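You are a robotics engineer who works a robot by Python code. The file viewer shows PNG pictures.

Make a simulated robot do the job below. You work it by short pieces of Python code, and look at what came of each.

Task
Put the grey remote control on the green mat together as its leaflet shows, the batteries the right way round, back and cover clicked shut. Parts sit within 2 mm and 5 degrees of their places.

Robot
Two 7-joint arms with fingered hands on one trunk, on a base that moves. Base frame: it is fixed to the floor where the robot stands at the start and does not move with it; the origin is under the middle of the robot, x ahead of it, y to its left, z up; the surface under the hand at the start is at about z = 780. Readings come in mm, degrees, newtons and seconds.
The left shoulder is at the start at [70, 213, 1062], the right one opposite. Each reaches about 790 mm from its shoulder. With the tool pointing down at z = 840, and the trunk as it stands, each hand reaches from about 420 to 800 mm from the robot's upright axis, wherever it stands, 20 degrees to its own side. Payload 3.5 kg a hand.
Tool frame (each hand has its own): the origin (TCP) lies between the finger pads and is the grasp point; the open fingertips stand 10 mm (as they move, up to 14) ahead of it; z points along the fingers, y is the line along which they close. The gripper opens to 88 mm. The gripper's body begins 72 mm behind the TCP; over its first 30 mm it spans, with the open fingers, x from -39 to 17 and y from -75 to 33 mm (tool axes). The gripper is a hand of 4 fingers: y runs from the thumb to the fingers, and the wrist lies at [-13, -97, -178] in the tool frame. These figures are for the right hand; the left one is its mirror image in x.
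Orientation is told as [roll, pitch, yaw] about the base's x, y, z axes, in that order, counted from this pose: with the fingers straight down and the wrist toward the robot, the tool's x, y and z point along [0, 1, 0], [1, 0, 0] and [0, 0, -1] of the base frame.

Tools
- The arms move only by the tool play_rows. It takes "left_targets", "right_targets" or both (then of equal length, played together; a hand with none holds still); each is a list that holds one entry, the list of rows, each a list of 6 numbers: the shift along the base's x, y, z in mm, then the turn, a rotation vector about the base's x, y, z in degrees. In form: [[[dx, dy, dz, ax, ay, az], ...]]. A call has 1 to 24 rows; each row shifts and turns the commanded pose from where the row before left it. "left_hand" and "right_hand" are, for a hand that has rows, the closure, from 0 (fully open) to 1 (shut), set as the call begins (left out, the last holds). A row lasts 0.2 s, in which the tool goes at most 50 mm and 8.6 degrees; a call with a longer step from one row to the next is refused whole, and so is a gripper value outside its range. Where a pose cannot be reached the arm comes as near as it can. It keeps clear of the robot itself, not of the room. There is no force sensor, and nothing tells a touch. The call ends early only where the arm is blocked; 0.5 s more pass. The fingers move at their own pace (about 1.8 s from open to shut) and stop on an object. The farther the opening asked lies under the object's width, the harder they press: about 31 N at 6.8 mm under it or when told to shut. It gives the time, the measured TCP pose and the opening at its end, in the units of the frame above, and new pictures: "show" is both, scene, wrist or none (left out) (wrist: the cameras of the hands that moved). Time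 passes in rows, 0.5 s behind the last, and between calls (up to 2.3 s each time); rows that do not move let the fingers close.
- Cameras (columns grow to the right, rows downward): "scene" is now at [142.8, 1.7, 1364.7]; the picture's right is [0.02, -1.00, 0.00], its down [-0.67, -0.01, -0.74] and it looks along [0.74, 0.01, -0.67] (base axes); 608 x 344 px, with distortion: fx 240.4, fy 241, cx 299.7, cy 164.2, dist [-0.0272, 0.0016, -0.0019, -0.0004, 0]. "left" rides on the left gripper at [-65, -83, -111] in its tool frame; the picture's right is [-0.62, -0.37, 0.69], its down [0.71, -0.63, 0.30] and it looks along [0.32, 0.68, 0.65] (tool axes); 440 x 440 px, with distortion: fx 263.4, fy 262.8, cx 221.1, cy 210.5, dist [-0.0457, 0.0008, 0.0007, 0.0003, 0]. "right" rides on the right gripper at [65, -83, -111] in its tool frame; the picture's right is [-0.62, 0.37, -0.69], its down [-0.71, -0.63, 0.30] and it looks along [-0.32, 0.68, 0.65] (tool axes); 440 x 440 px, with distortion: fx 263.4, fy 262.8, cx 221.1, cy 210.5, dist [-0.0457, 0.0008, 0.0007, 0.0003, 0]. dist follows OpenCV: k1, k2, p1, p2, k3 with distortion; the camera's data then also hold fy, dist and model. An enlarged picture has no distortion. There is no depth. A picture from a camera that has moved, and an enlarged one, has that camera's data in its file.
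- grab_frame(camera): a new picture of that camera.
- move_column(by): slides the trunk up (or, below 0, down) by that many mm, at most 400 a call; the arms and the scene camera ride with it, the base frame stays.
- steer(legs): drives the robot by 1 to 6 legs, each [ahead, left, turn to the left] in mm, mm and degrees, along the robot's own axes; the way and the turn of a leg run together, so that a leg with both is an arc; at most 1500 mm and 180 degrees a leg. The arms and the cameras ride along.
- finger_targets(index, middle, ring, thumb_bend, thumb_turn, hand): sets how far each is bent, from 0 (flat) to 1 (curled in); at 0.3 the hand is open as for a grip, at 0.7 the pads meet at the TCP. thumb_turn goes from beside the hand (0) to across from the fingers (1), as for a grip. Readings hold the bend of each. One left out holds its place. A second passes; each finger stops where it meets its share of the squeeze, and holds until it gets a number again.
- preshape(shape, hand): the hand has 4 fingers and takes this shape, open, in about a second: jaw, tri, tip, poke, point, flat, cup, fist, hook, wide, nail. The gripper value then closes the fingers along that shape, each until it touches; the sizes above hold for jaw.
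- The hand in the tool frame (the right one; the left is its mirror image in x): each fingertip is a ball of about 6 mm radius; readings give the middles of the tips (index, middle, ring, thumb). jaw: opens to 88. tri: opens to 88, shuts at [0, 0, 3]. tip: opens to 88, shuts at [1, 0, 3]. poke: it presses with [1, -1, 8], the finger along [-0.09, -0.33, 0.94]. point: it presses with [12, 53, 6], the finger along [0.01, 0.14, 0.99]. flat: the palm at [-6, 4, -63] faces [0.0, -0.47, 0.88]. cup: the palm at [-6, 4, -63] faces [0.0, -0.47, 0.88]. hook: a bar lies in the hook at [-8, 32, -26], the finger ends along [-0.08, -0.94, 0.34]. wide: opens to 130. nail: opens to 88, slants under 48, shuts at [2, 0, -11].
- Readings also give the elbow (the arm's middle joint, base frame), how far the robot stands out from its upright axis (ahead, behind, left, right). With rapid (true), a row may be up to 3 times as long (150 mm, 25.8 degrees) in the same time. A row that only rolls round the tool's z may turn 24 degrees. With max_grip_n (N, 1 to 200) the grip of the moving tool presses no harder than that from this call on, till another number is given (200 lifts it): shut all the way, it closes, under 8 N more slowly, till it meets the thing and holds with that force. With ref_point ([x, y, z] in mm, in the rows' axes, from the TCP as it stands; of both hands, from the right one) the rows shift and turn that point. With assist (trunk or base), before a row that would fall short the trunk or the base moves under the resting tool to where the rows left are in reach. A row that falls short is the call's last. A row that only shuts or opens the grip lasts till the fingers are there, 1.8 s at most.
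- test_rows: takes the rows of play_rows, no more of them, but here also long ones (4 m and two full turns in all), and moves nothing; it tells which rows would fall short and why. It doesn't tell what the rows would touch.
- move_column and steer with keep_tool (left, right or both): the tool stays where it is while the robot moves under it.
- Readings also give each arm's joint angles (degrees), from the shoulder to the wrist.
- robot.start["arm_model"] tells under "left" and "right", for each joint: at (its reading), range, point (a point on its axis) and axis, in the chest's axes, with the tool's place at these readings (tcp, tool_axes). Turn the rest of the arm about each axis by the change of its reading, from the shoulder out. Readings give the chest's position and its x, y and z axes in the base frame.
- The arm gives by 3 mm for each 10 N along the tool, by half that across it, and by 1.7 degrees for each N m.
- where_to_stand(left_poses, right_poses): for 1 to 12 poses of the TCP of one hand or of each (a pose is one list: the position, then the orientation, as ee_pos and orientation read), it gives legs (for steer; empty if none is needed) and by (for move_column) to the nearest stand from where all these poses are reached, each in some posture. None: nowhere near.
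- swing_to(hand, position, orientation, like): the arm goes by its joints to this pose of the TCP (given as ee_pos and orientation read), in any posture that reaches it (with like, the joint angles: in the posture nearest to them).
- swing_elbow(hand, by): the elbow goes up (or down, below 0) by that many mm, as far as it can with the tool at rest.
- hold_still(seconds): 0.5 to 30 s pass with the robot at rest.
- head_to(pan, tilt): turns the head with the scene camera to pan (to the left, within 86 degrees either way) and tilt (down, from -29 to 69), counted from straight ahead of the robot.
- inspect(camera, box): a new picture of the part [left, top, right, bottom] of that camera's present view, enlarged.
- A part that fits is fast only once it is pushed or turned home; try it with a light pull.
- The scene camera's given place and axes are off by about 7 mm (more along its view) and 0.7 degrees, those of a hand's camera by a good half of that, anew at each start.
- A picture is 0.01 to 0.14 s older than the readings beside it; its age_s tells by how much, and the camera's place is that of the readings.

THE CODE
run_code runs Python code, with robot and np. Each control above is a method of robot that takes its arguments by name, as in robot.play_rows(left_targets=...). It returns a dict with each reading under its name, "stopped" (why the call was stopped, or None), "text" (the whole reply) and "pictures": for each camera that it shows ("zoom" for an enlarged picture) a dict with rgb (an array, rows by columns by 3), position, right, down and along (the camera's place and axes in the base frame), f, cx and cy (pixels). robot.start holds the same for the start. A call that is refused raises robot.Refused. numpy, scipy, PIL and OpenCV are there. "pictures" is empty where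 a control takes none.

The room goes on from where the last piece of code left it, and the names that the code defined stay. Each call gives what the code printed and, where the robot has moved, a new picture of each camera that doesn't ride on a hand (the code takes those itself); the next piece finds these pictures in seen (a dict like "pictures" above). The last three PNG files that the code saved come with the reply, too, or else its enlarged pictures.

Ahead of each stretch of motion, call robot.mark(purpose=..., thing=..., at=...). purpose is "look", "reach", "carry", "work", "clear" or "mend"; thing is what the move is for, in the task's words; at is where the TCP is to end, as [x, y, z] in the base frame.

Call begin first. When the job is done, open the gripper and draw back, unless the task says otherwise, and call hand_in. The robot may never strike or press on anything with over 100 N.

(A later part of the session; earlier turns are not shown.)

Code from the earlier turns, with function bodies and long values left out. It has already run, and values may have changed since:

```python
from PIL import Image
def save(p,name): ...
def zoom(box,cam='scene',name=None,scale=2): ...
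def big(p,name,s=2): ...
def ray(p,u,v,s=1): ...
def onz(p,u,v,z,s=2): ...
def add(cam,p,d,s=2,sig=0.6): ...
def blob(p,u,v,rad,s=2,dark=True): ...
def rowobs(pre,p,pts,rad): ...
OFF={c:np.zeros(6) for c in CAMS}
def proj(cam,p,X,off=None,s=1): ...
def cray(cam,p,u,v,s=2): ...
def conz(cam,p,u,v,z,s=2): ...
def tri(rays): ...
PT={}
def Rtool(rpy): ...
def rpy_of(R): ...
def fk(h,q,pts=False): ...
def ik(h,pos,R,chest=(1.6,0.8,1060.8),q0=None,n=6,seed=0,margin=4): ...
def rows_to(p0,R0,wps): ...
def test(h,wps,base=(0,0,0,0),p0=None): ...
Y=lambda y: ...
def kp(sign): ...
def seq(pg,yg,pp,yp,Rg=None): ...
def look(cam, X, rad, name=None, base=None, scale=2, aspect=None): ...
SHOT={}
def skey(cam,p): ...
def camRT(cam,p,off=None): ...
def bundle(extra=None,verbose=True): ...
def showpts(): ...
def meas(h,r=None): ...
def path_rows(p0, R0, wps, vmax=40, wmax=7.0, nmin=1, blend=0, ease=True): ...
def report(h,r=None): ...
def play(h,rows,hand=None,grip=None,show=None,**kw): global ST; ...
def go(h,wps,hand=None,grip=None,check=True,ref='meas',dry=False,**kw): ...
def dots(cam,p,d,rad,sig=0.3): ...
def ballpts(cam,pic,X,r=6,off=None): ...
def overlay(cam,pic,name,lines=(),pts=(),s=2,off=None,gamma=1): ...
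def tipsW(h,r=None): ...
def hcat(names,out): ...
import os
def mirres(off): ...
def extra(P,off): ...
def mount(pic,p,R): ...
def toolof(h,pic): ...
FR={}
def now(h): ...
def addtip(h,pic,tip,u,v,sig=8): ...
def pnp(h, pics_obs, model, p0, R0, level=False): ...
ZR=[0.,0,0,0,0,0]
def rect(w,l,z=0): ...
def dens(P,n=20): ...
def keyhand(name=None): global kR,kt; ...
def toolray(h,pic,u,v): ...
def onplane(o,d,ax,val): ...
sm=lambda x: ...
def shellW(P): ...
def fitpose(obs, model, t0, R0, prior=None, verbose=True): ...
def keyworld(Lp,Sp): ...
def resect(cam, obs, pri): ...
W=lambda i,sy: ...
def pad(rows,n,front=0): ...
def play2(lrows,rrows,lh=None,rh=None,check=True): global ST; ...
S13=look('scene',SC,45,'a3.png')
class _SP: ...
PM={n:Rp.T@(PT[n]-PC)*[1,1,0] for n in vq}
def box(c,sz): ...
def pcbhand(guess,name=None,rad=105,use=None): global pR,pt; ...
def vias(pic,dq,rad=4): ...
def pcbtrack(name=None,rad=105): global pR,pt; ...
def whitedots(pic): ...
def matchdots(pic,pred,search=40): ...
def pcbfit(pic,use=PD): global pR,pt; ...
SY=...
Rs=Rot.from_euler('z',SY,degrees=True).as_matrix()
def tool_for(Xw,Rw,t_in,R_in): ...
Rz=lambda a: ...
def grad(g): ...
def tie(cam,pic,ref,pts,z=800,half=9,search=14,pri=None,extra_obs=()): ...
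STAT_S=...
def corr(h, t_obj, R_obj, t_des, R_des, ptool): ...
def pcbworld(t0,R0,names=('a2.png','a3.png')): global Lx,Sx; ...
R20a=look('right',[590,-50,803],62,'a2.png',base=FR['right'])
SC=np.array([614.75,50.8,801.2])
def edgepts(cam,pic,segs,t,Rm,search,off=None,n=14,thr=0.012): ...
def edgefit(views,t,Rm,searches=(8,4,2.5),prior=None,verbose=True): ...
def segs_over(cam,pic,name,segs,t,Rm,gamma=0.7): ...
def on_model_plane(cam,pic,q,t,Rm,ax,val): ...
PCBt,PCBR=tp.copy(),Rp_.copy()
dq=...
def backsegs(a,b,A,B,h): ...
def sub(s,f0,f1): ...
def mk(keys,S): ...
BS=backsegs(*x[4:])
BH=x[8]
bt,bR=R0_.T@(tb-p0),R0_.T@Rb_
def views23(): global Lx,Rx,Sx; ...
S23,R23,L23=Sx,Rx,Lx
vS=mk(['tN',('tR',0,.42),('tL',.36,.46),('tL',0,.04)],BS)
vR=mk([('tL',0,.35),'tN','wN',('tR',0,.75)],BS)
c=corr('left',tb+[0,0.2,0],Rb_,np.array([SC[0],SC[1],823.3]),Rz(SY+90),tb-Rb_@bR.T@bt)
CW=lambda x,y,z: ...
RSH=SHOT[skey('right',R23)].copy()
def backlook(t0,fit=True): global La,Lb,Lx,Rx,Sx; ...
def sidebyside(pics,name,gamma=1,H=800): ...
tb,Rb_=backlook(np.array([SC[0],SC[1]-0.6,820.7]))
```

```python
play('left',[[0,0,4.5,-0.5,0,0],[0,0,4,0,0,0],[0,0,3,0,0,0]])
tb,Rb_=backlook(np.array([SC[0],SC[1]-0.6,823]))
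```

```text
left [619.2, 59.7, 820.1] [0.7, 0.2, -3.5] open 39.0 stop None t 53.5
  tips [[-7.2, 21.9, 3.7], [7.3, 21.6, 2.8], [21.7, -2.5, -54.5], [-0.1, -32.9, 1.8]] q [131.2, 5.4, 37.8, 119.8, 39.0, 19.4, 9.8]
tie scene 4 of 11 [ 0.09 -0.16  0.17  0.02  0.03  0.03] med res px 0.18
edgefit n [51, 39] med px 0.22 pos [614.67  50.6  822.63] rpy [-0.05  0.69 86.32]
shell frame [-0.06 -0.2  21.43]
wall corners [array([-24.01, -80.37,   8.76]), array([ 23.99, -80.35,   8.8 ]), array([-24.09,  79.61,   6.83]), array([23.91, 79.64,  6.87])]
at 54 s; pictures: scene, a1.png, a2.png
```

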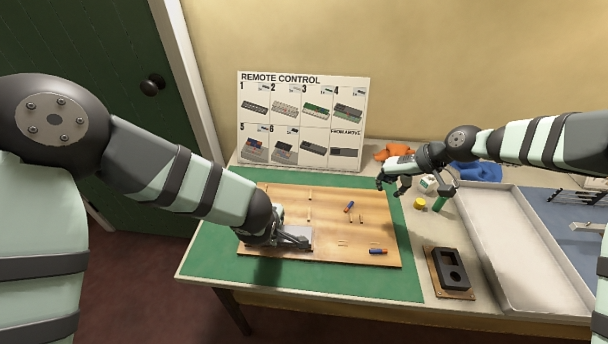

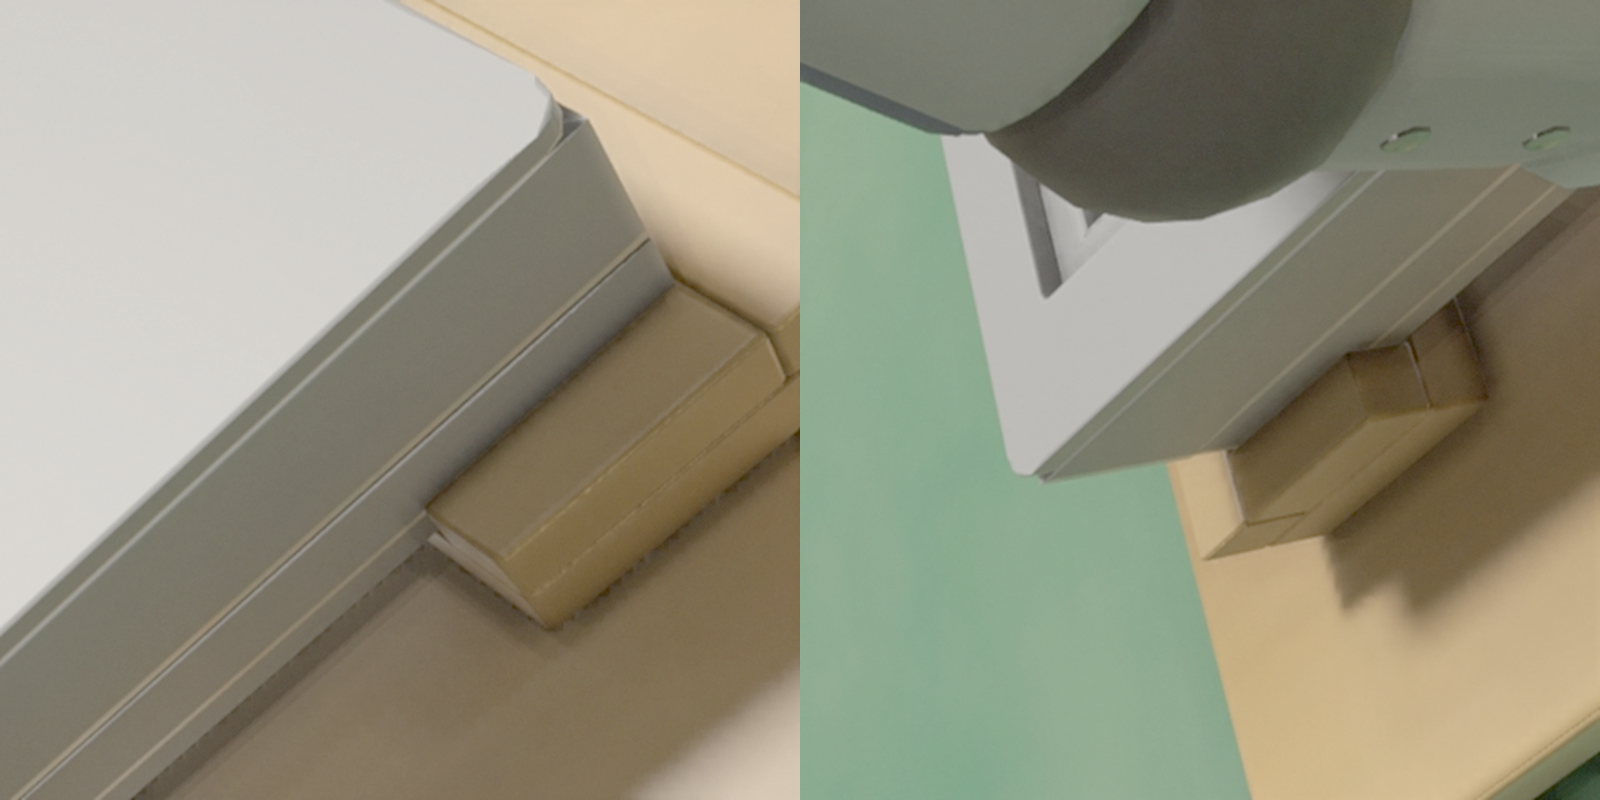

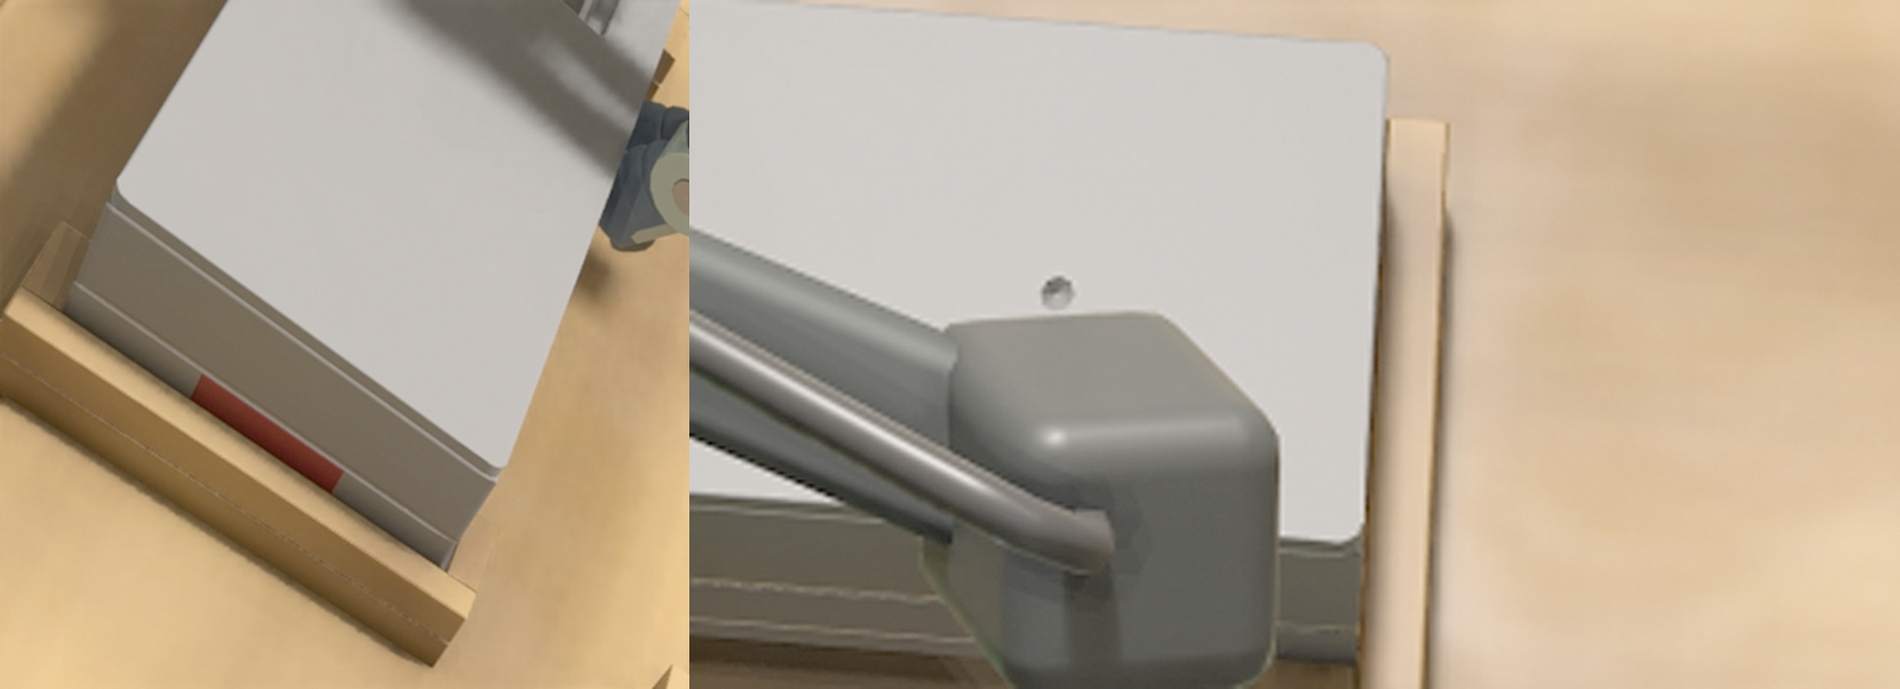

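```python
robot.mark(purpose='carry',thing='remote control',at=[619,60,817])
play('left',[[0,0,-1.6,0.2,0,0],[0,0,-1.4,0,0,0]])
robot.mark(purpose='clear',thing='back of the remote control',at=[619,60,817])
play('left',[ZR],hand=0.30,grip=200)
now('right'); RA=look('right',[715,-138,798],40,'a1.png',base=FR['right']); SA=look('scene',[712,-138,798],20,'a2.png'); SB=look('scene',[595,-203,798],22,'a3.png')
```

```text
left [619.6, 61.4, 818.3] [0.7, 0.1, -3.5] open 39.0 stop None t 54.2
  tips [[-7.2, 21.9, 3.7], [7.3, 21.6, 2.8], [21.7, -2.5, -54.5], [-0.8, -32.8, 1.0]] q [130.4, 5.8, 38.1, 119.5, 39.5, 19.9, 9.4]
left [619.3, 61.5, 818.0] [0.6, 0.3, -3.5] open 64.4 stop None t 55.7
  tips [[-8.4, 36.8, 3.8], [7.3, 35.5, 2.9], [21.3, -6.1, -47.4], [0.0, -39.0, 3.0]] q [130.4, 5.7, 38.1, 119.5, 39.6, 19.8, 9.5]
at 56 s; pictures: scene, a1.png, a2.png, a3.png
```

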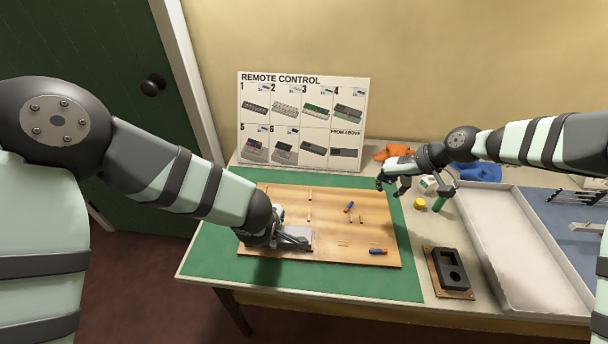

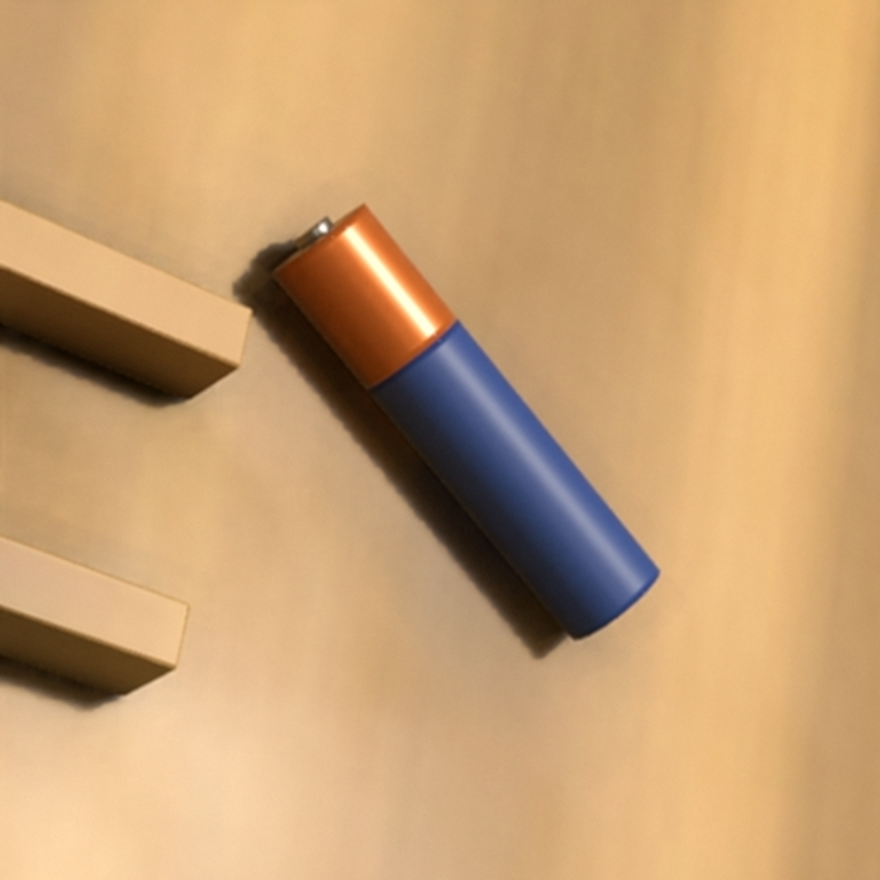

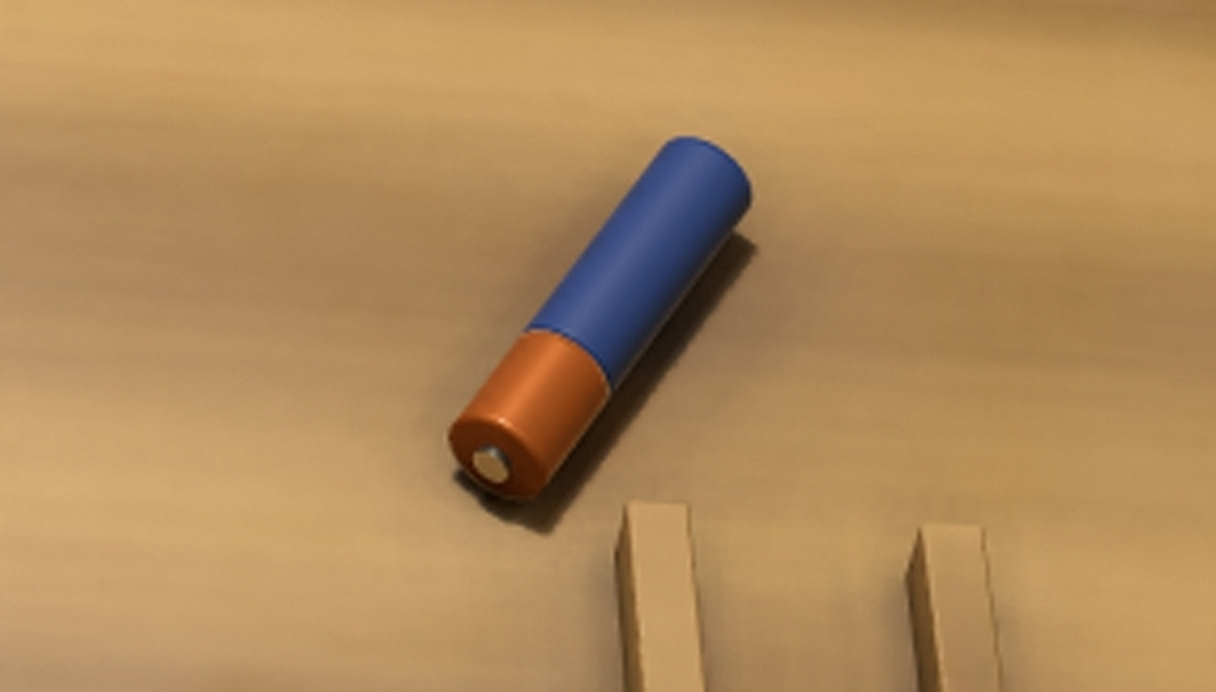

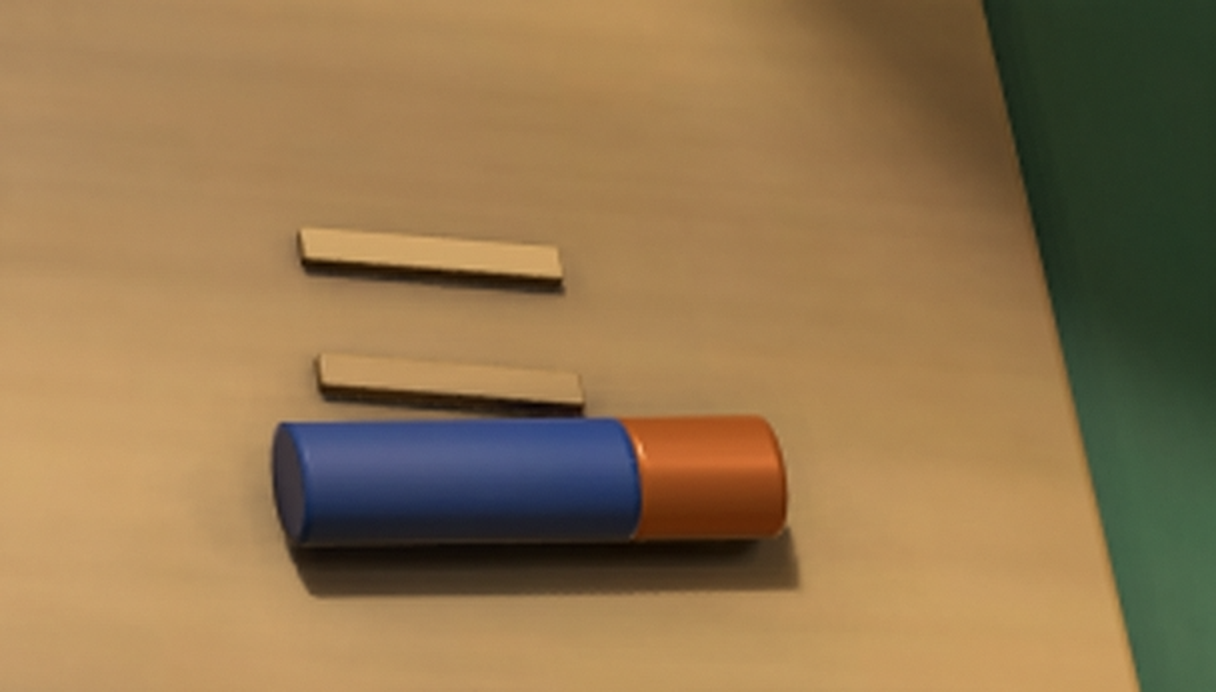

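```python
zb=793.1+5.25
SHOT[skey('right',RA)]=RSH
a1,a2,a3=[conz('right',RA,*q,zb) for q in[(318,238.5),(617,606),(413.5,355)]]; print(a1,a2,np.linalg.norm(a1-a2),np.linalg.norm(a1-a3),conz('right',RA,313,230,zb))
s1,s2=[conz('scene',SA,*q,zb) for q in[(497,458),(709,174)]]; print(s1,s2,np.linalg.norm(s1-s2))
b1,b2=[conz('scene',SB,*q,zb) for q in[(772,477),(290,483)]]; print(b1,b2,np.linalg.norm(b1-b2))
print('rail',[conz('scene',SB,*q,794.6) for q in[(321,354),(579,374),(584,404),(322,385)]],conz('scene',SB,322,397,793.1))
AC=(a1+a2+s1+s2)/4; v=a1-a2+s1-s2; AY=np.degrees(np.arctan2(v[1],v[0])); AC=AC+0.4*v/np.linalg.norm(v); print(AC,AY)
BCb=(b1+b2)/2+[0,-0.4,0]; v=b1-b2; BYb=np.degrees(np.arctan2(v[1],v[0])); print(BCb,BYb)
slotN=shellW([-7.2,47,0])*[1,1,0]; slotF=shellW([7.2,47,0])*[1,1,0]; print(slotN,slotF)
up=lambda p,z:np.array([p[0],p[1],z])
lw=[([620,62,860],Y(-8)),([670,215,890],Y(-94))]
for nm,w in [('A',[(up(AC,850),Y(AY-90)),(up(AC,802),Y(AY-90)),(up(AC,850),Y(AY-90)),(up(slotN,850),Y(SY)),(up(slotN,829),Y(SY))]),('B',[(up(BCb,850),Y(0)),(up(BCb,802),Y(0)),(up(BCb,850),Y(0)),(up(slotF,850),Y(SY)),(up(slotF,829),Y(SY))])]:
    l=rows_to(*meas('left'),lw); r_=rows_to(*meas('right'),w); n=7
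    print(nm,robot.test_rows(left_targets=[pad(l,n)],right_targets=[pad(r_,n,front=2)])['text'])
```

```text
[ 700.45 -124.15  798.35] [ 735.68 -149.4   798.35] 43.341265703393894 13.396951024087873 [ 699.86 -123.51  798.35]
[ 699.25 -124.23  798.35] [ 734.77 -149.64  798.35] 43.67534362837634
[ 583.76 -214.13  798.35] [ 582.05 -170.56  798.35] 43.60655704940129
rail [array([ 596.7 , -176.91,  794.6 ]), array([ 595.34, -200.24,  794.6 ]), array([ 592.39, -200.05,  794.6 ]), array([ 593.63, -176.41,  794.6 ])] [ 593.26 -176.64  793.1 ]
[ 717.21 -136.62  798.35] 144.3970932889332
[ 582.9  -192.75  798.35] -87.75613152605956
[610.6   98.17   0.  ] [624.97  97.24   0.  ]
A every row is in reach
left fingertips at the last pose, as now bent (base frame): [[660.0, 176.0, 886.0], [675.0, 176.0, 887.0], [691.0, 218.0, 937.0], [673.0, 252.0, 886.0]]
right fingertips at the last pose, as now bent (base frame): [[630.0, 97.0, 825.0], [607.0, 92.0, 868.0], [603.0, 78.0, 875.0], [591.0, 100.0, 826.0]]
B every row is in reach
left fingertips at the last pose, as now bent (base frame): [[660.0, 176.0, 886.0], [675.0, 176.0, 887.0], [691.0, 218.0, 937.0], [673.0, 252.0, 886.0]]
right fingertips at the last pose, as now bent (base frame): [[644.0, 96.0, 825.0], [622.0, 91.0, 868.0], [618.0, 77.0, 875.0], [605.0, 99.0, 826.0]]
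at 56 s; pictures: scene
```

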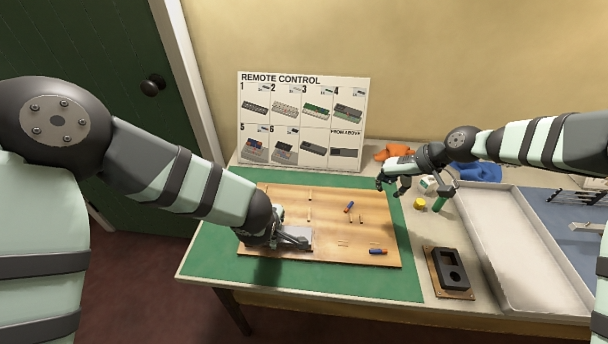

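```python
robot.mark(purpose='reach',thing='first battery',at=[717,-137,803])
ST=robot.preshape(shape='tri',hand='right'); report('right')
pl0,Rl0=meas('left')
lrows=path_rows(pl0,Rl0,[(pl0+[0,2,30],Y(-6)),([670,215,890],Y(-94))],vmax=35,wmax=7.5,blend=1)
rrows=path_rows(*meas('right'),[(up(AC,850)+[-4,-8,0],Y(AY-90)),(up(AC,828),Y(AY-90))],vmax=16,blend=1)
print(len(lrows),len(rrows))
play2(lrows,pad(rrows,len(lrows),front=len(lrows)-len(rrows)),rh=0.74)
p,R=now('right'); print(p,rpy_of(R)); R30=look('right',AC+[0,0,8],70,'a1.png',base=FR['right'])
p,R=now('left'); L30=look('left',shellW([0,47,15]),50,'a2.png',base=FR['left']); S30=look('scene',SC+[0,0,10],45,'a3.png')
```

```text
right [688.9, -214.7, 899.8] [0.4, 0.1, 60.3] open 79.4 stop None t 56.6
  tips [[6.1, 46.8, 3.1], [-7.9, 44.9, 3.0], [-21.7, -5.7, -46.9], [0.2, -49.1, 1.2]] q [136.7, 12.3, -10.1, 89.8, -39.6, -28.8, -51.4]
15 9
left [669.6, 212.8, 889.9] [0.4, -0.3, -93.7] open 64.5 stop None t 61.0
  tips [[-6.5, 37.0, 4.5], [7.3, 35.5, 2.9], [20.6, -5.3, -47.5], [0.6, -38.5, 3.4]] q [129.0, 32.0, 18.6, 79.3, -3.8, -60.6, -100.9]
right [716.6, -137.6, 827.9] [-0.3, 0.1, 54.4] open 22.1 stop None t 61.0
  tips [[7.0, 17.8, 4.2], [-6.7, 17.7, 2.5], [-21.4, -6.0, -46.6], [-0.5, -19.3, 3.2]] q [125.4, 3.8, -2.1, 86.4, -31.6, -14.7, -43.9]
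[ 718.17 -137.48  827.46] [-0.32 -0.16 54.37]
at 61 s; pictures: scene, a1.png, a2.png, a3.png
```

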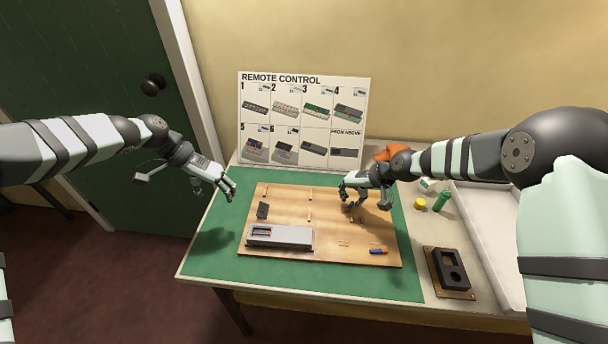

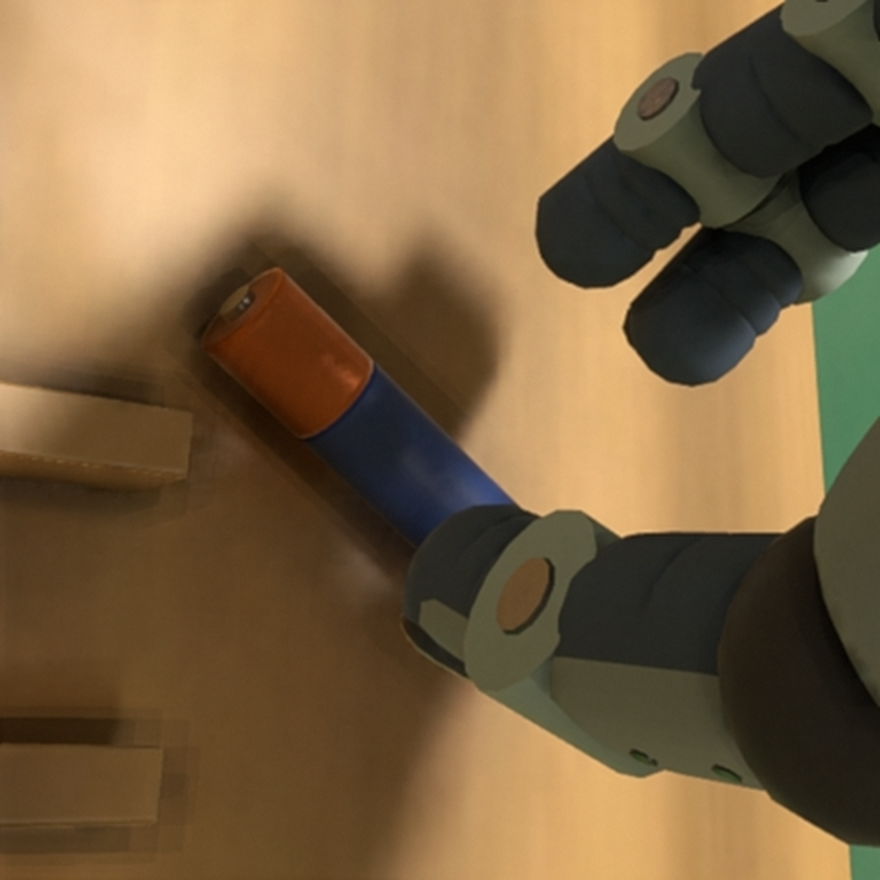

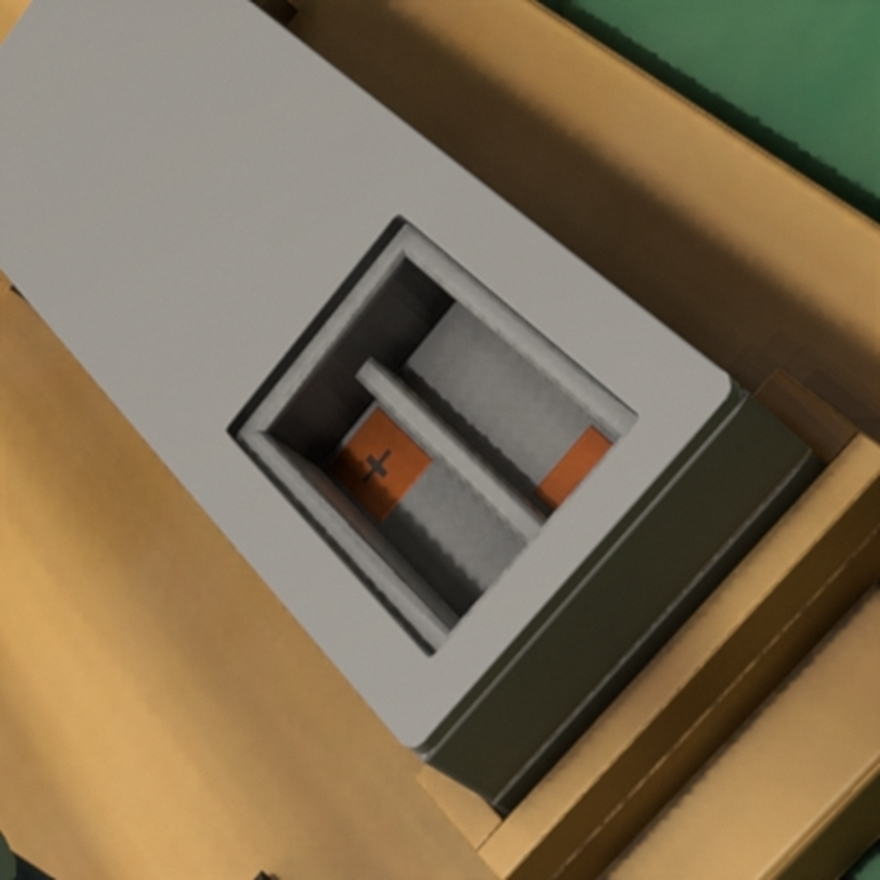

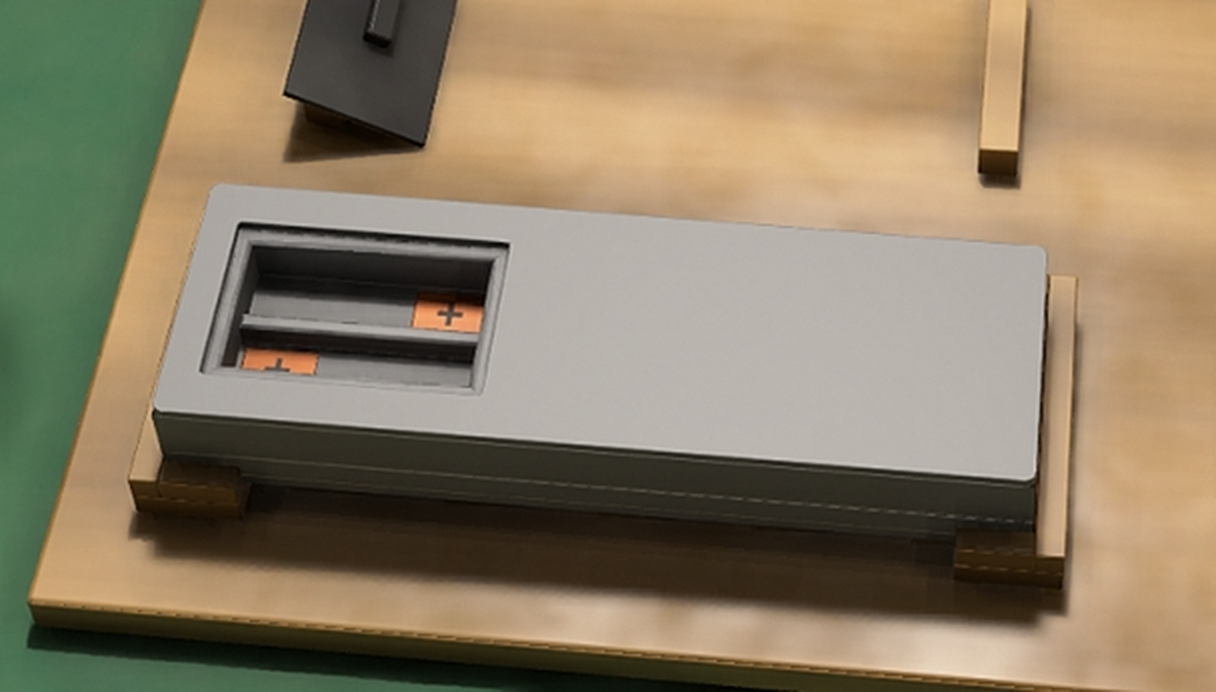

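```python
tie('scene',S30,S13,STAT_S)
resect('left',[(L30,CW(-28,86.2,803),(866,434),3),(L30,CW(29.4,86.2,803),(503,879),4),(L30,CW(-28,66,803),(777,368),3)],[.8,.8,.8,.08,.08,.08])
bay={n:tri([cray('scene',S30,*a),cray('left',L30,*b)]) for n,a,b in [('FL',(239,222),(433,657)),('FR',(511,242),(226,432)),('NR',(483,394),(401,213)),('NL',(199,373),(640,414)),('plusF',(450,314),(377,464)),('divR',(478,337),(366,368))]}
for n in bay: print(n,Rs.T@(bay[n][0]-SC),np.round(bay[n][1],2))
p,R=toolof('right',R30)
e1,e2=[R.T@(conz('right',R30,*q,zb)-p) for q in[(241,306.5),(340,401)]]; print('battery in tool',e1,e2,np.linalg.norm(e1-e2),'centre',e1+(e2-e1)/np.linalg.norm(e1-e2)*21.3, 'by world',R.T@(AC-p))
```

```text
tie scene 8 of 11 [ 0.14 -0.33 -0.03  0.03  0.01  0.04] med res px 0.63
resect left [ 1.09  1.91 -0.37 -0.05  0.02  0.07] res [ 5.4  5.2 -2.  -2.6 -3.7 -2.7]
FL [16.42 73.7  18.3 ] [0.32 0.32]
FR [17.02 21.42 18.03] [0.27 0.27]
NR [-15.05  21.1   17.97] [0.43 0.43]
NL [-15.58  73.44  18.54] [0.15 0.15]
plusF [ 8.26 32.54  5.65] [0.18 0.18]
divR [ 0.81 25.43 10.68] [0.3 0.3]
battery in tool [23.64 -0.45 28.98] [ 9.51 -0.32 29.05] 14.127849797966409 centre [ 2.34 -0.25 29.1 ] by world [ 1.44  0.06 29.1 ]
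at 61 s; pictures: none, as the robot has not moved
```

```python
play('right',[[-0.5,0.7,-6,0,0,0],[-0.7,1.0,-10,0,0,0],[0,0,-6,0,0,0],[0,0,-2.7,0,0,0]])
p,R=now('right'); print(p,rpy_of(R)); R31=look('right',AC+[0,0,3],70,'a1.png',base=FR['right']); S31=look('scene',AC,22,'a2.png')
```

```text
right [716.6, -135.3, 802.7] [-0.3, 0.1, 54.4] open 22.1 stop None t 62.1
  tips [[7.0, 17.8, 4.2], [-6.7, 17.7, 2.5], [-21.4, -6.0, -46.6], [-0.5, -19.3, 3.2]] q [122.1, 3.5, -1.9, 85.7, -31.4, -12.2, -45.0]
[ 716.18 -136.07  802.56] [-0.34 -0.08 54.23]
at 62 s; pictures: scene, a1.png, a2.png
```

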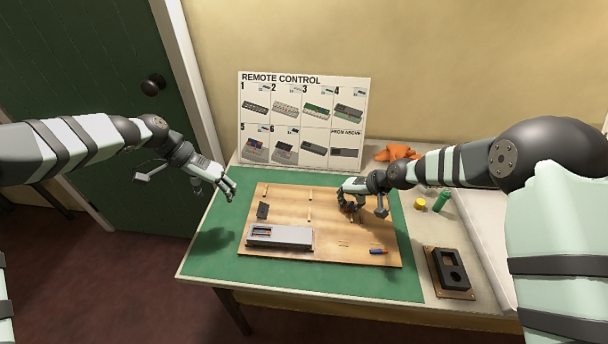

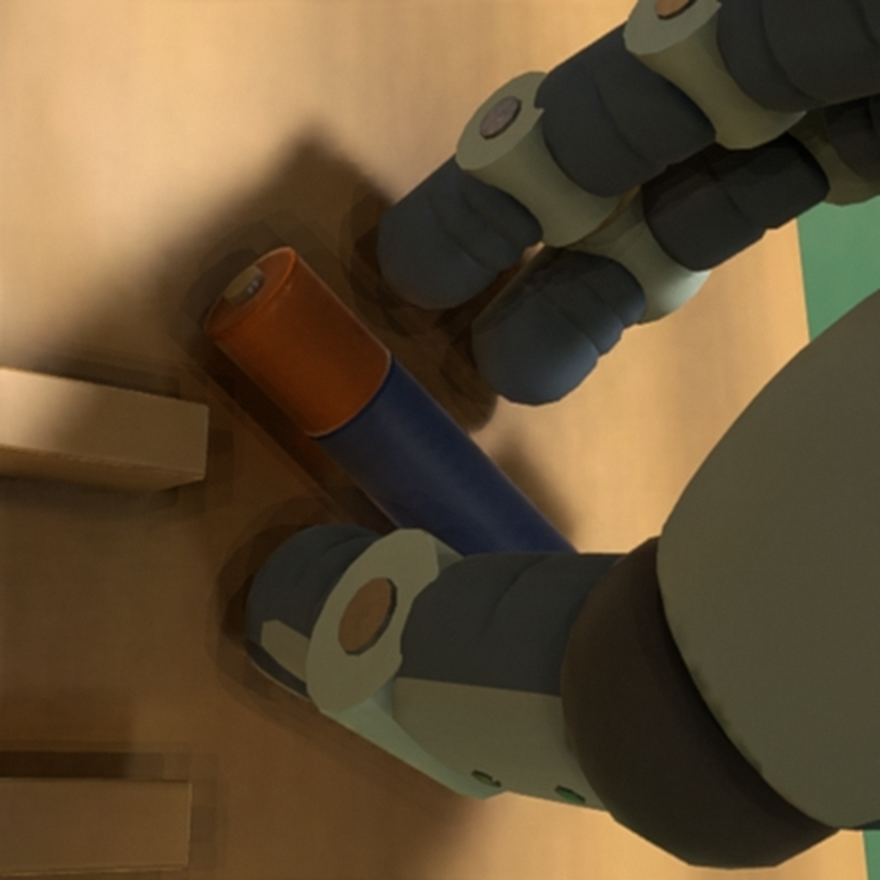

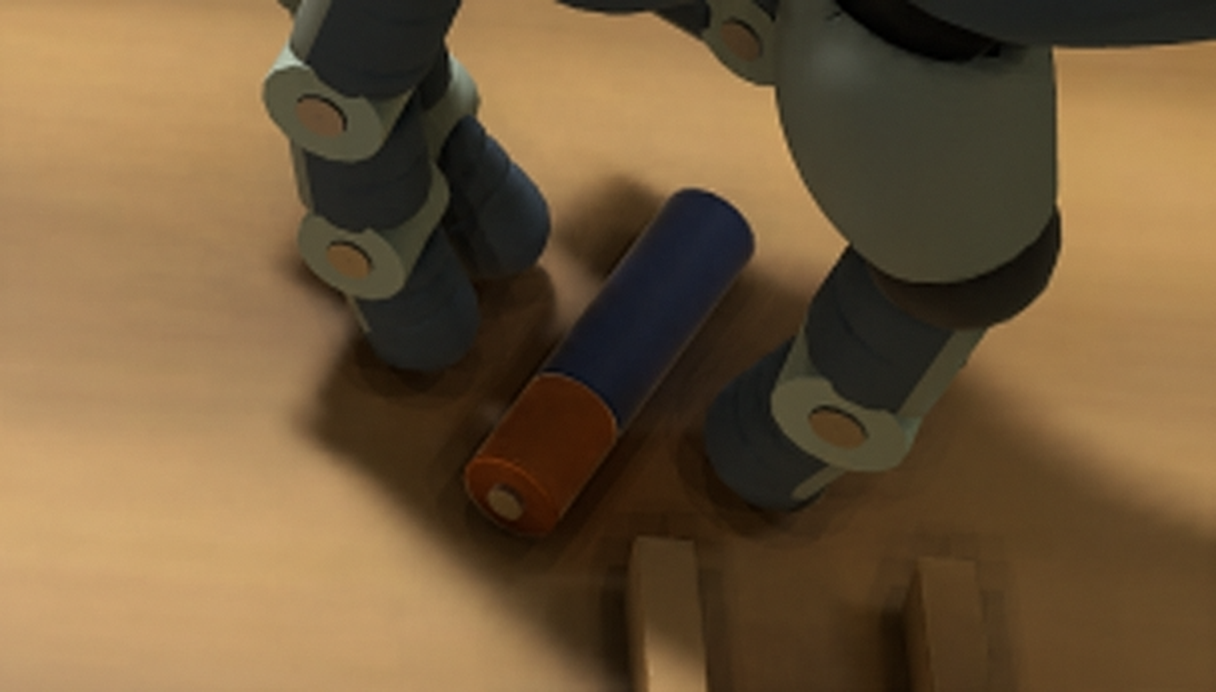

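```python
e1w=AC+Rz(AY)@[21.4,0,0]; e2w=AC+Rz(AY)@[8.0,0,0]
resect('right',[(R31,e1w,(248,290),2),(R31,e2w,(351,395),2)],[1,1,1,.05,.05,.05])
for nm,a,b in [('index',(444,243),(422,315)),('middle',(536,340),(495,222)),('thumb',(325,602),(772,445))]: print(nm,tri([cray('right',R31,*a),cray('scene',S31,*b)]))
print(tipsW('right'))
```

```text
resect right [ 1.33 -0.55  0.88  0.01  0.01 -0.  ] res [ 1.2  0.8 -1.  -1. ]
index (array([ 719.97, -117.15,  801.67]), [np.float64(0.44659978395516037), np.float64(0.4465997839549808)])
middle (array([ 730.77, -125.64,  803.12]), [np.float64(0.10315508335073999), np.float64(0.10315508335091154)])
thumb (array([ 703.11, -150.56,  802.92]), [np.float64(0.11081233485294385), np.float64(0.11081233485310443)])
[array([ 721.28, -116.77,  798.43]), array([ 732.36, -124.82,  800.2 ]), array([ 730.36, -152.43,  849.42]), array([ 705.78, -151.3 ,  799.54])]
at 62 s; pictures: none, as the robot has not moved
```

```python
print('nub',tri([cray('right',R31,240,281),cray('scene',S31,504,503)]))
print('band',tri([cray('right',R31,351,395),cray('scene',S31,579,402)]))
print('bar corner',tri([cray('right',R31,208,406),cray('scene',S31,634,537)]),tri([cray('right',R31,191,782),cray('scene',S31,918,558)]))
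tw=tipsW('right'); p,R=toolof('right',R31); twc=[p+R@np.array(t) for t in ST['right_fingertips']]
overlay('right',R31,'a1.png',[ballpts('right',R31,twc[i],off=OFF['right']) for i in(0,1,3)],off=OFF['right'],gamma=0.6)
overlay('scene',S31,'a2.png',[ballpts('scene',S31,twc[i]) for i in(0,1,3)],[e1w,e2w],gamma=0.6)
```

```text
nub (array([ 698.42, -123.46,  798.54]), [np.float64(0.11687623200230479), np.float64(0.11687623200250152)])
band (array([ 710.35, -132.37,  799.27]), [np.float64(0.17854800186881267), np.float64(0.17854800186869957)])
bar corner (array([ 692.6 , -135.43,  801.5 ]), [np.float64(0.23769059093789588), np.float64(0.23769059093800127)]) (array([ 690.09, -163.29,  802.52]), [np.float64(0.23170921920464121), np.float64(0.23170921920441942)])
at 62 s; pictures: a1.png, a2.png
```

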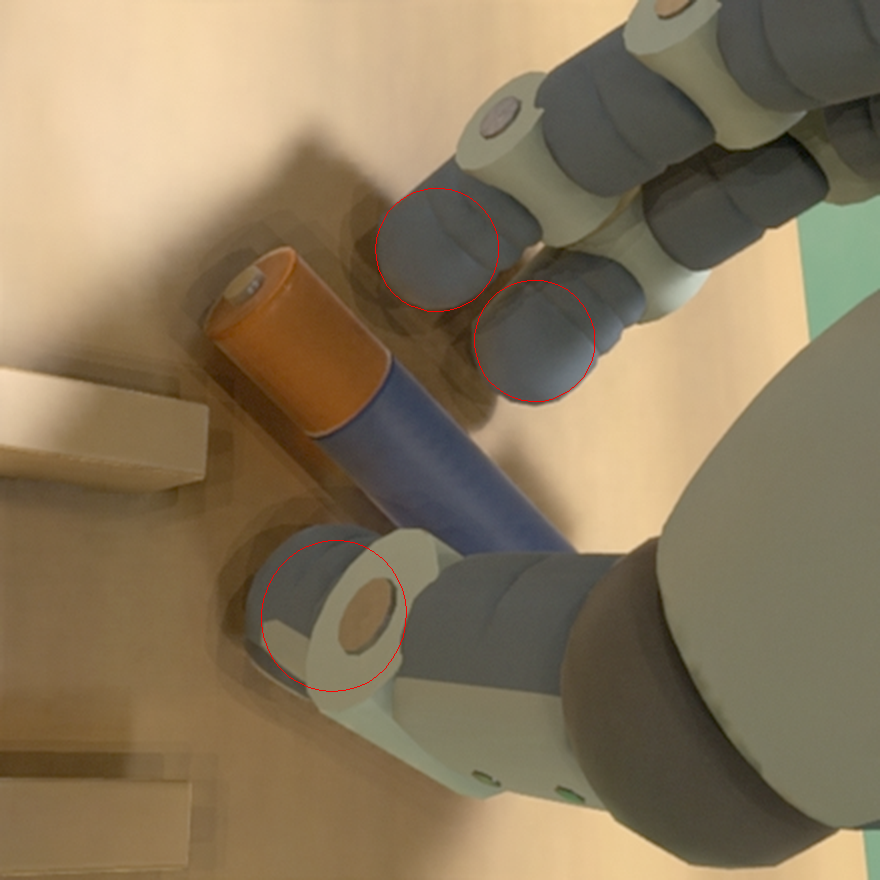

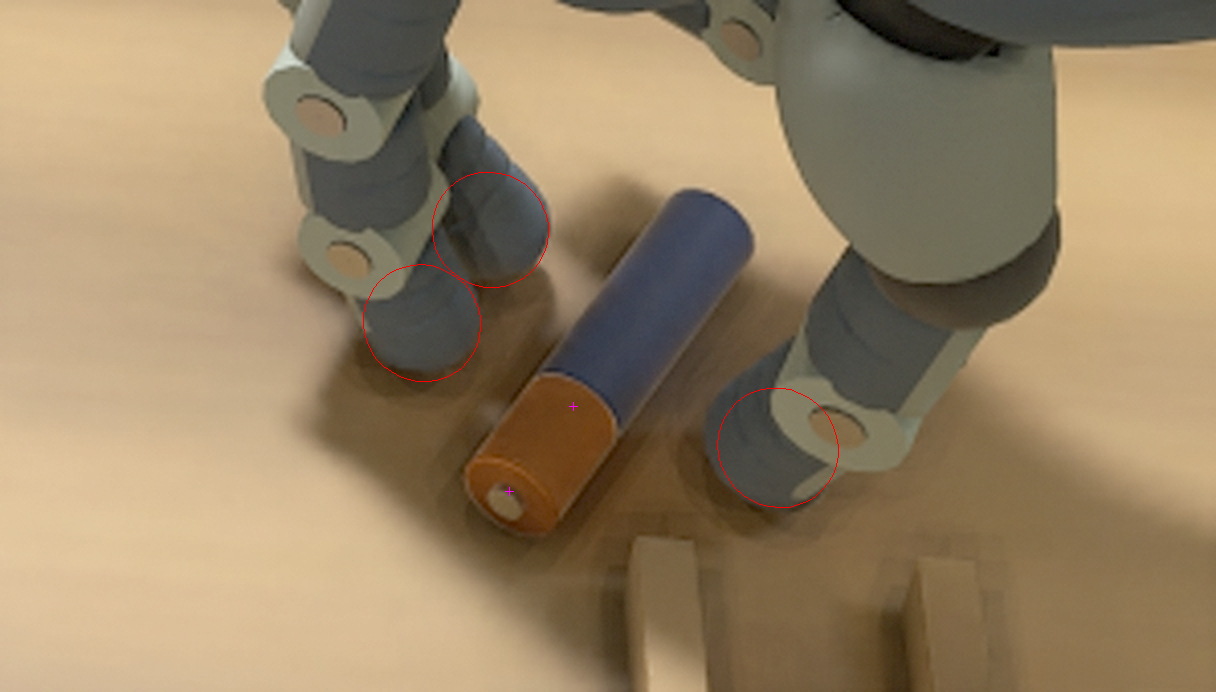

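```python
play('right',[[0,0,-2.1,0,0,0]])
play('right',[ZR,ZR],hand=0.925,grip=6)
p,R=now('right'); R32=look('right',AC+[0,0,3],70,'a1.png',base=FR['right']); S32=look('scene',AC,22,'a2.png')
```

```text
right [716.6, -135.1, 802.2] [-0.3, -0.1, 54.4] open 22.1 stop None t 62.5
  tips [[7.0, 17.8, 4.2], [-6.7, 17.7, 2.5], [-21.4, -6.0, -46.6], [0.1, -18.4, 3.1]] q [121.8, 3.5, -1.9, 85.5, -31.5, -12.1, -45.1]
right [716.2, -135.9, 801.7] [-0.2, -0.2, 54.4] open 10.0 stop None t 63.5
  tips [[6.9, 9.3, 3.2], [-6.8, 9.9, 3.1], [-20.9, -5.7, -48.4], [-0.2, -10.3, 2.1]] q [121.8, 3.5, -2.0, 85.5, -31.4, -12.2, -45.1]
at 64 s; pictures: scene, a1.png, a2.png
```

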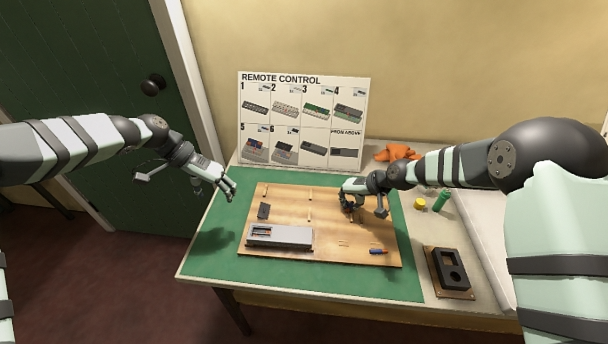

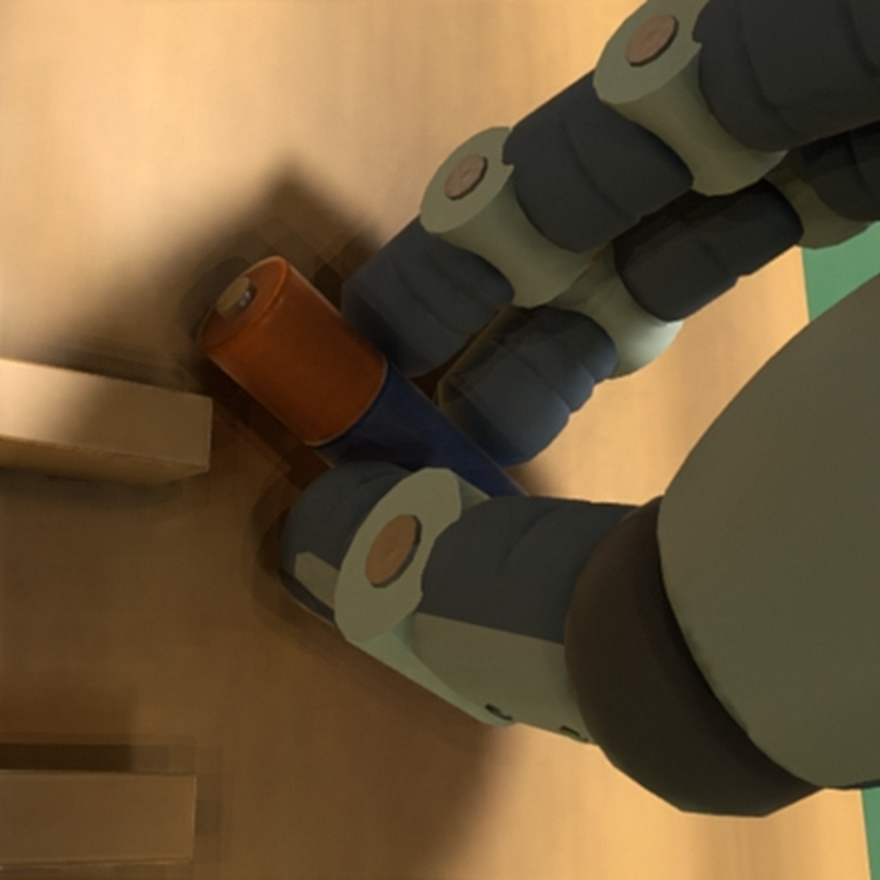

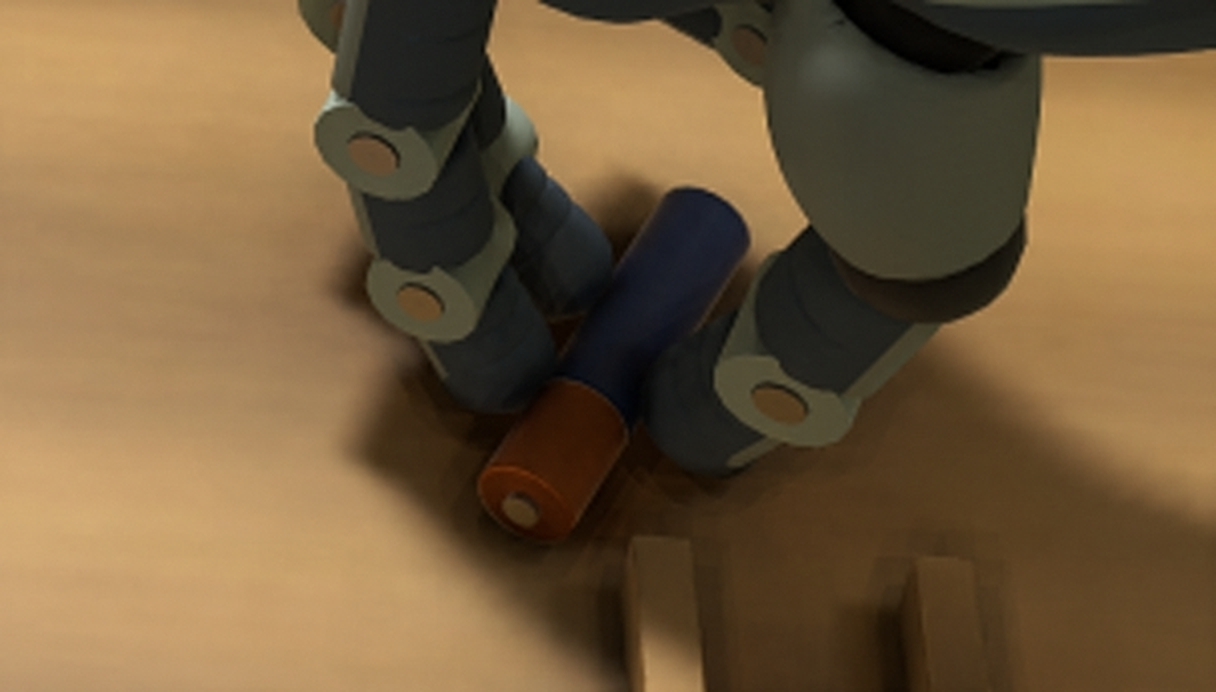

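```python
robot.mark(purpose='carry',thing='first battery',at=[611,98,830])
play('right',[[0,0,4,0,0,0],[0,0,8,0,0,0]])
p,R=now('right'); print(p,rpy_of(R)); R33=look('right',p+R@[0,0,3],70,'a1.png',base=FR['right']); S33=look('scene',AC+[0,0,10],22,'a2.png')
for z in(819.5,820.3): print([Rs.T@(conz('scene',S30,*q,z)-SC) for q in[(239,222),(511,242),(483,394),(199,373)]])
vT=mk(['tN','tF','tL','tR'],BS)
tr,Rr_=edgefit([('scene',S30,vT+mk([('wL',.2,.8)],BS))],np.array([SC[0],SC[1],820.2]),Rz(SY+90),searches=(4,2.5),prior=lambda t,R:[(t[2]-820.2)/0.05,R[2,0]/0.0005,R[2,1]/0.0005]); print(Rs.T@(tr-SC))
```

```text
right [717.1, -134.2, 812.0] [-0.2, -0.2, 54.4] open 9.7 stop None t 64.4
  tips [[6.9, 9.3, 3.2], [-6.8, 9.9, 3.1], [-21.0, -6.2, -52.4], [-0.2, -10.3, 2.1]] q [123.5, 3.5, -1.9, 86.1, -31.4, -13.1, -44.5]
[ 716.5  -135.23  812.71] [-0.34 -0.19 54.22]
[array([16.79, 73.64, 18.3 ]), array([17.16, 21.32, 18.3 ]), array([-14.77,  20.93,  18.3 ]), array([-15.28,  73.47,  18.3 ])]
[array([16.29, 73.42, 19.1 ]), array([16.65, 21.18, 19.1 ]), array([-15.23,  20.79,  19.1 ]), array([-15.74,  73.24,  19.1 ])]
edgefit n [70] med px 0.15 pos [614.89  50.9  820.91] rpy [-0.61 -0.01 86.44]
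[ 0.13  0.11 19.71]
at 64 s; pictures: scene, a1.png, a2.png
```

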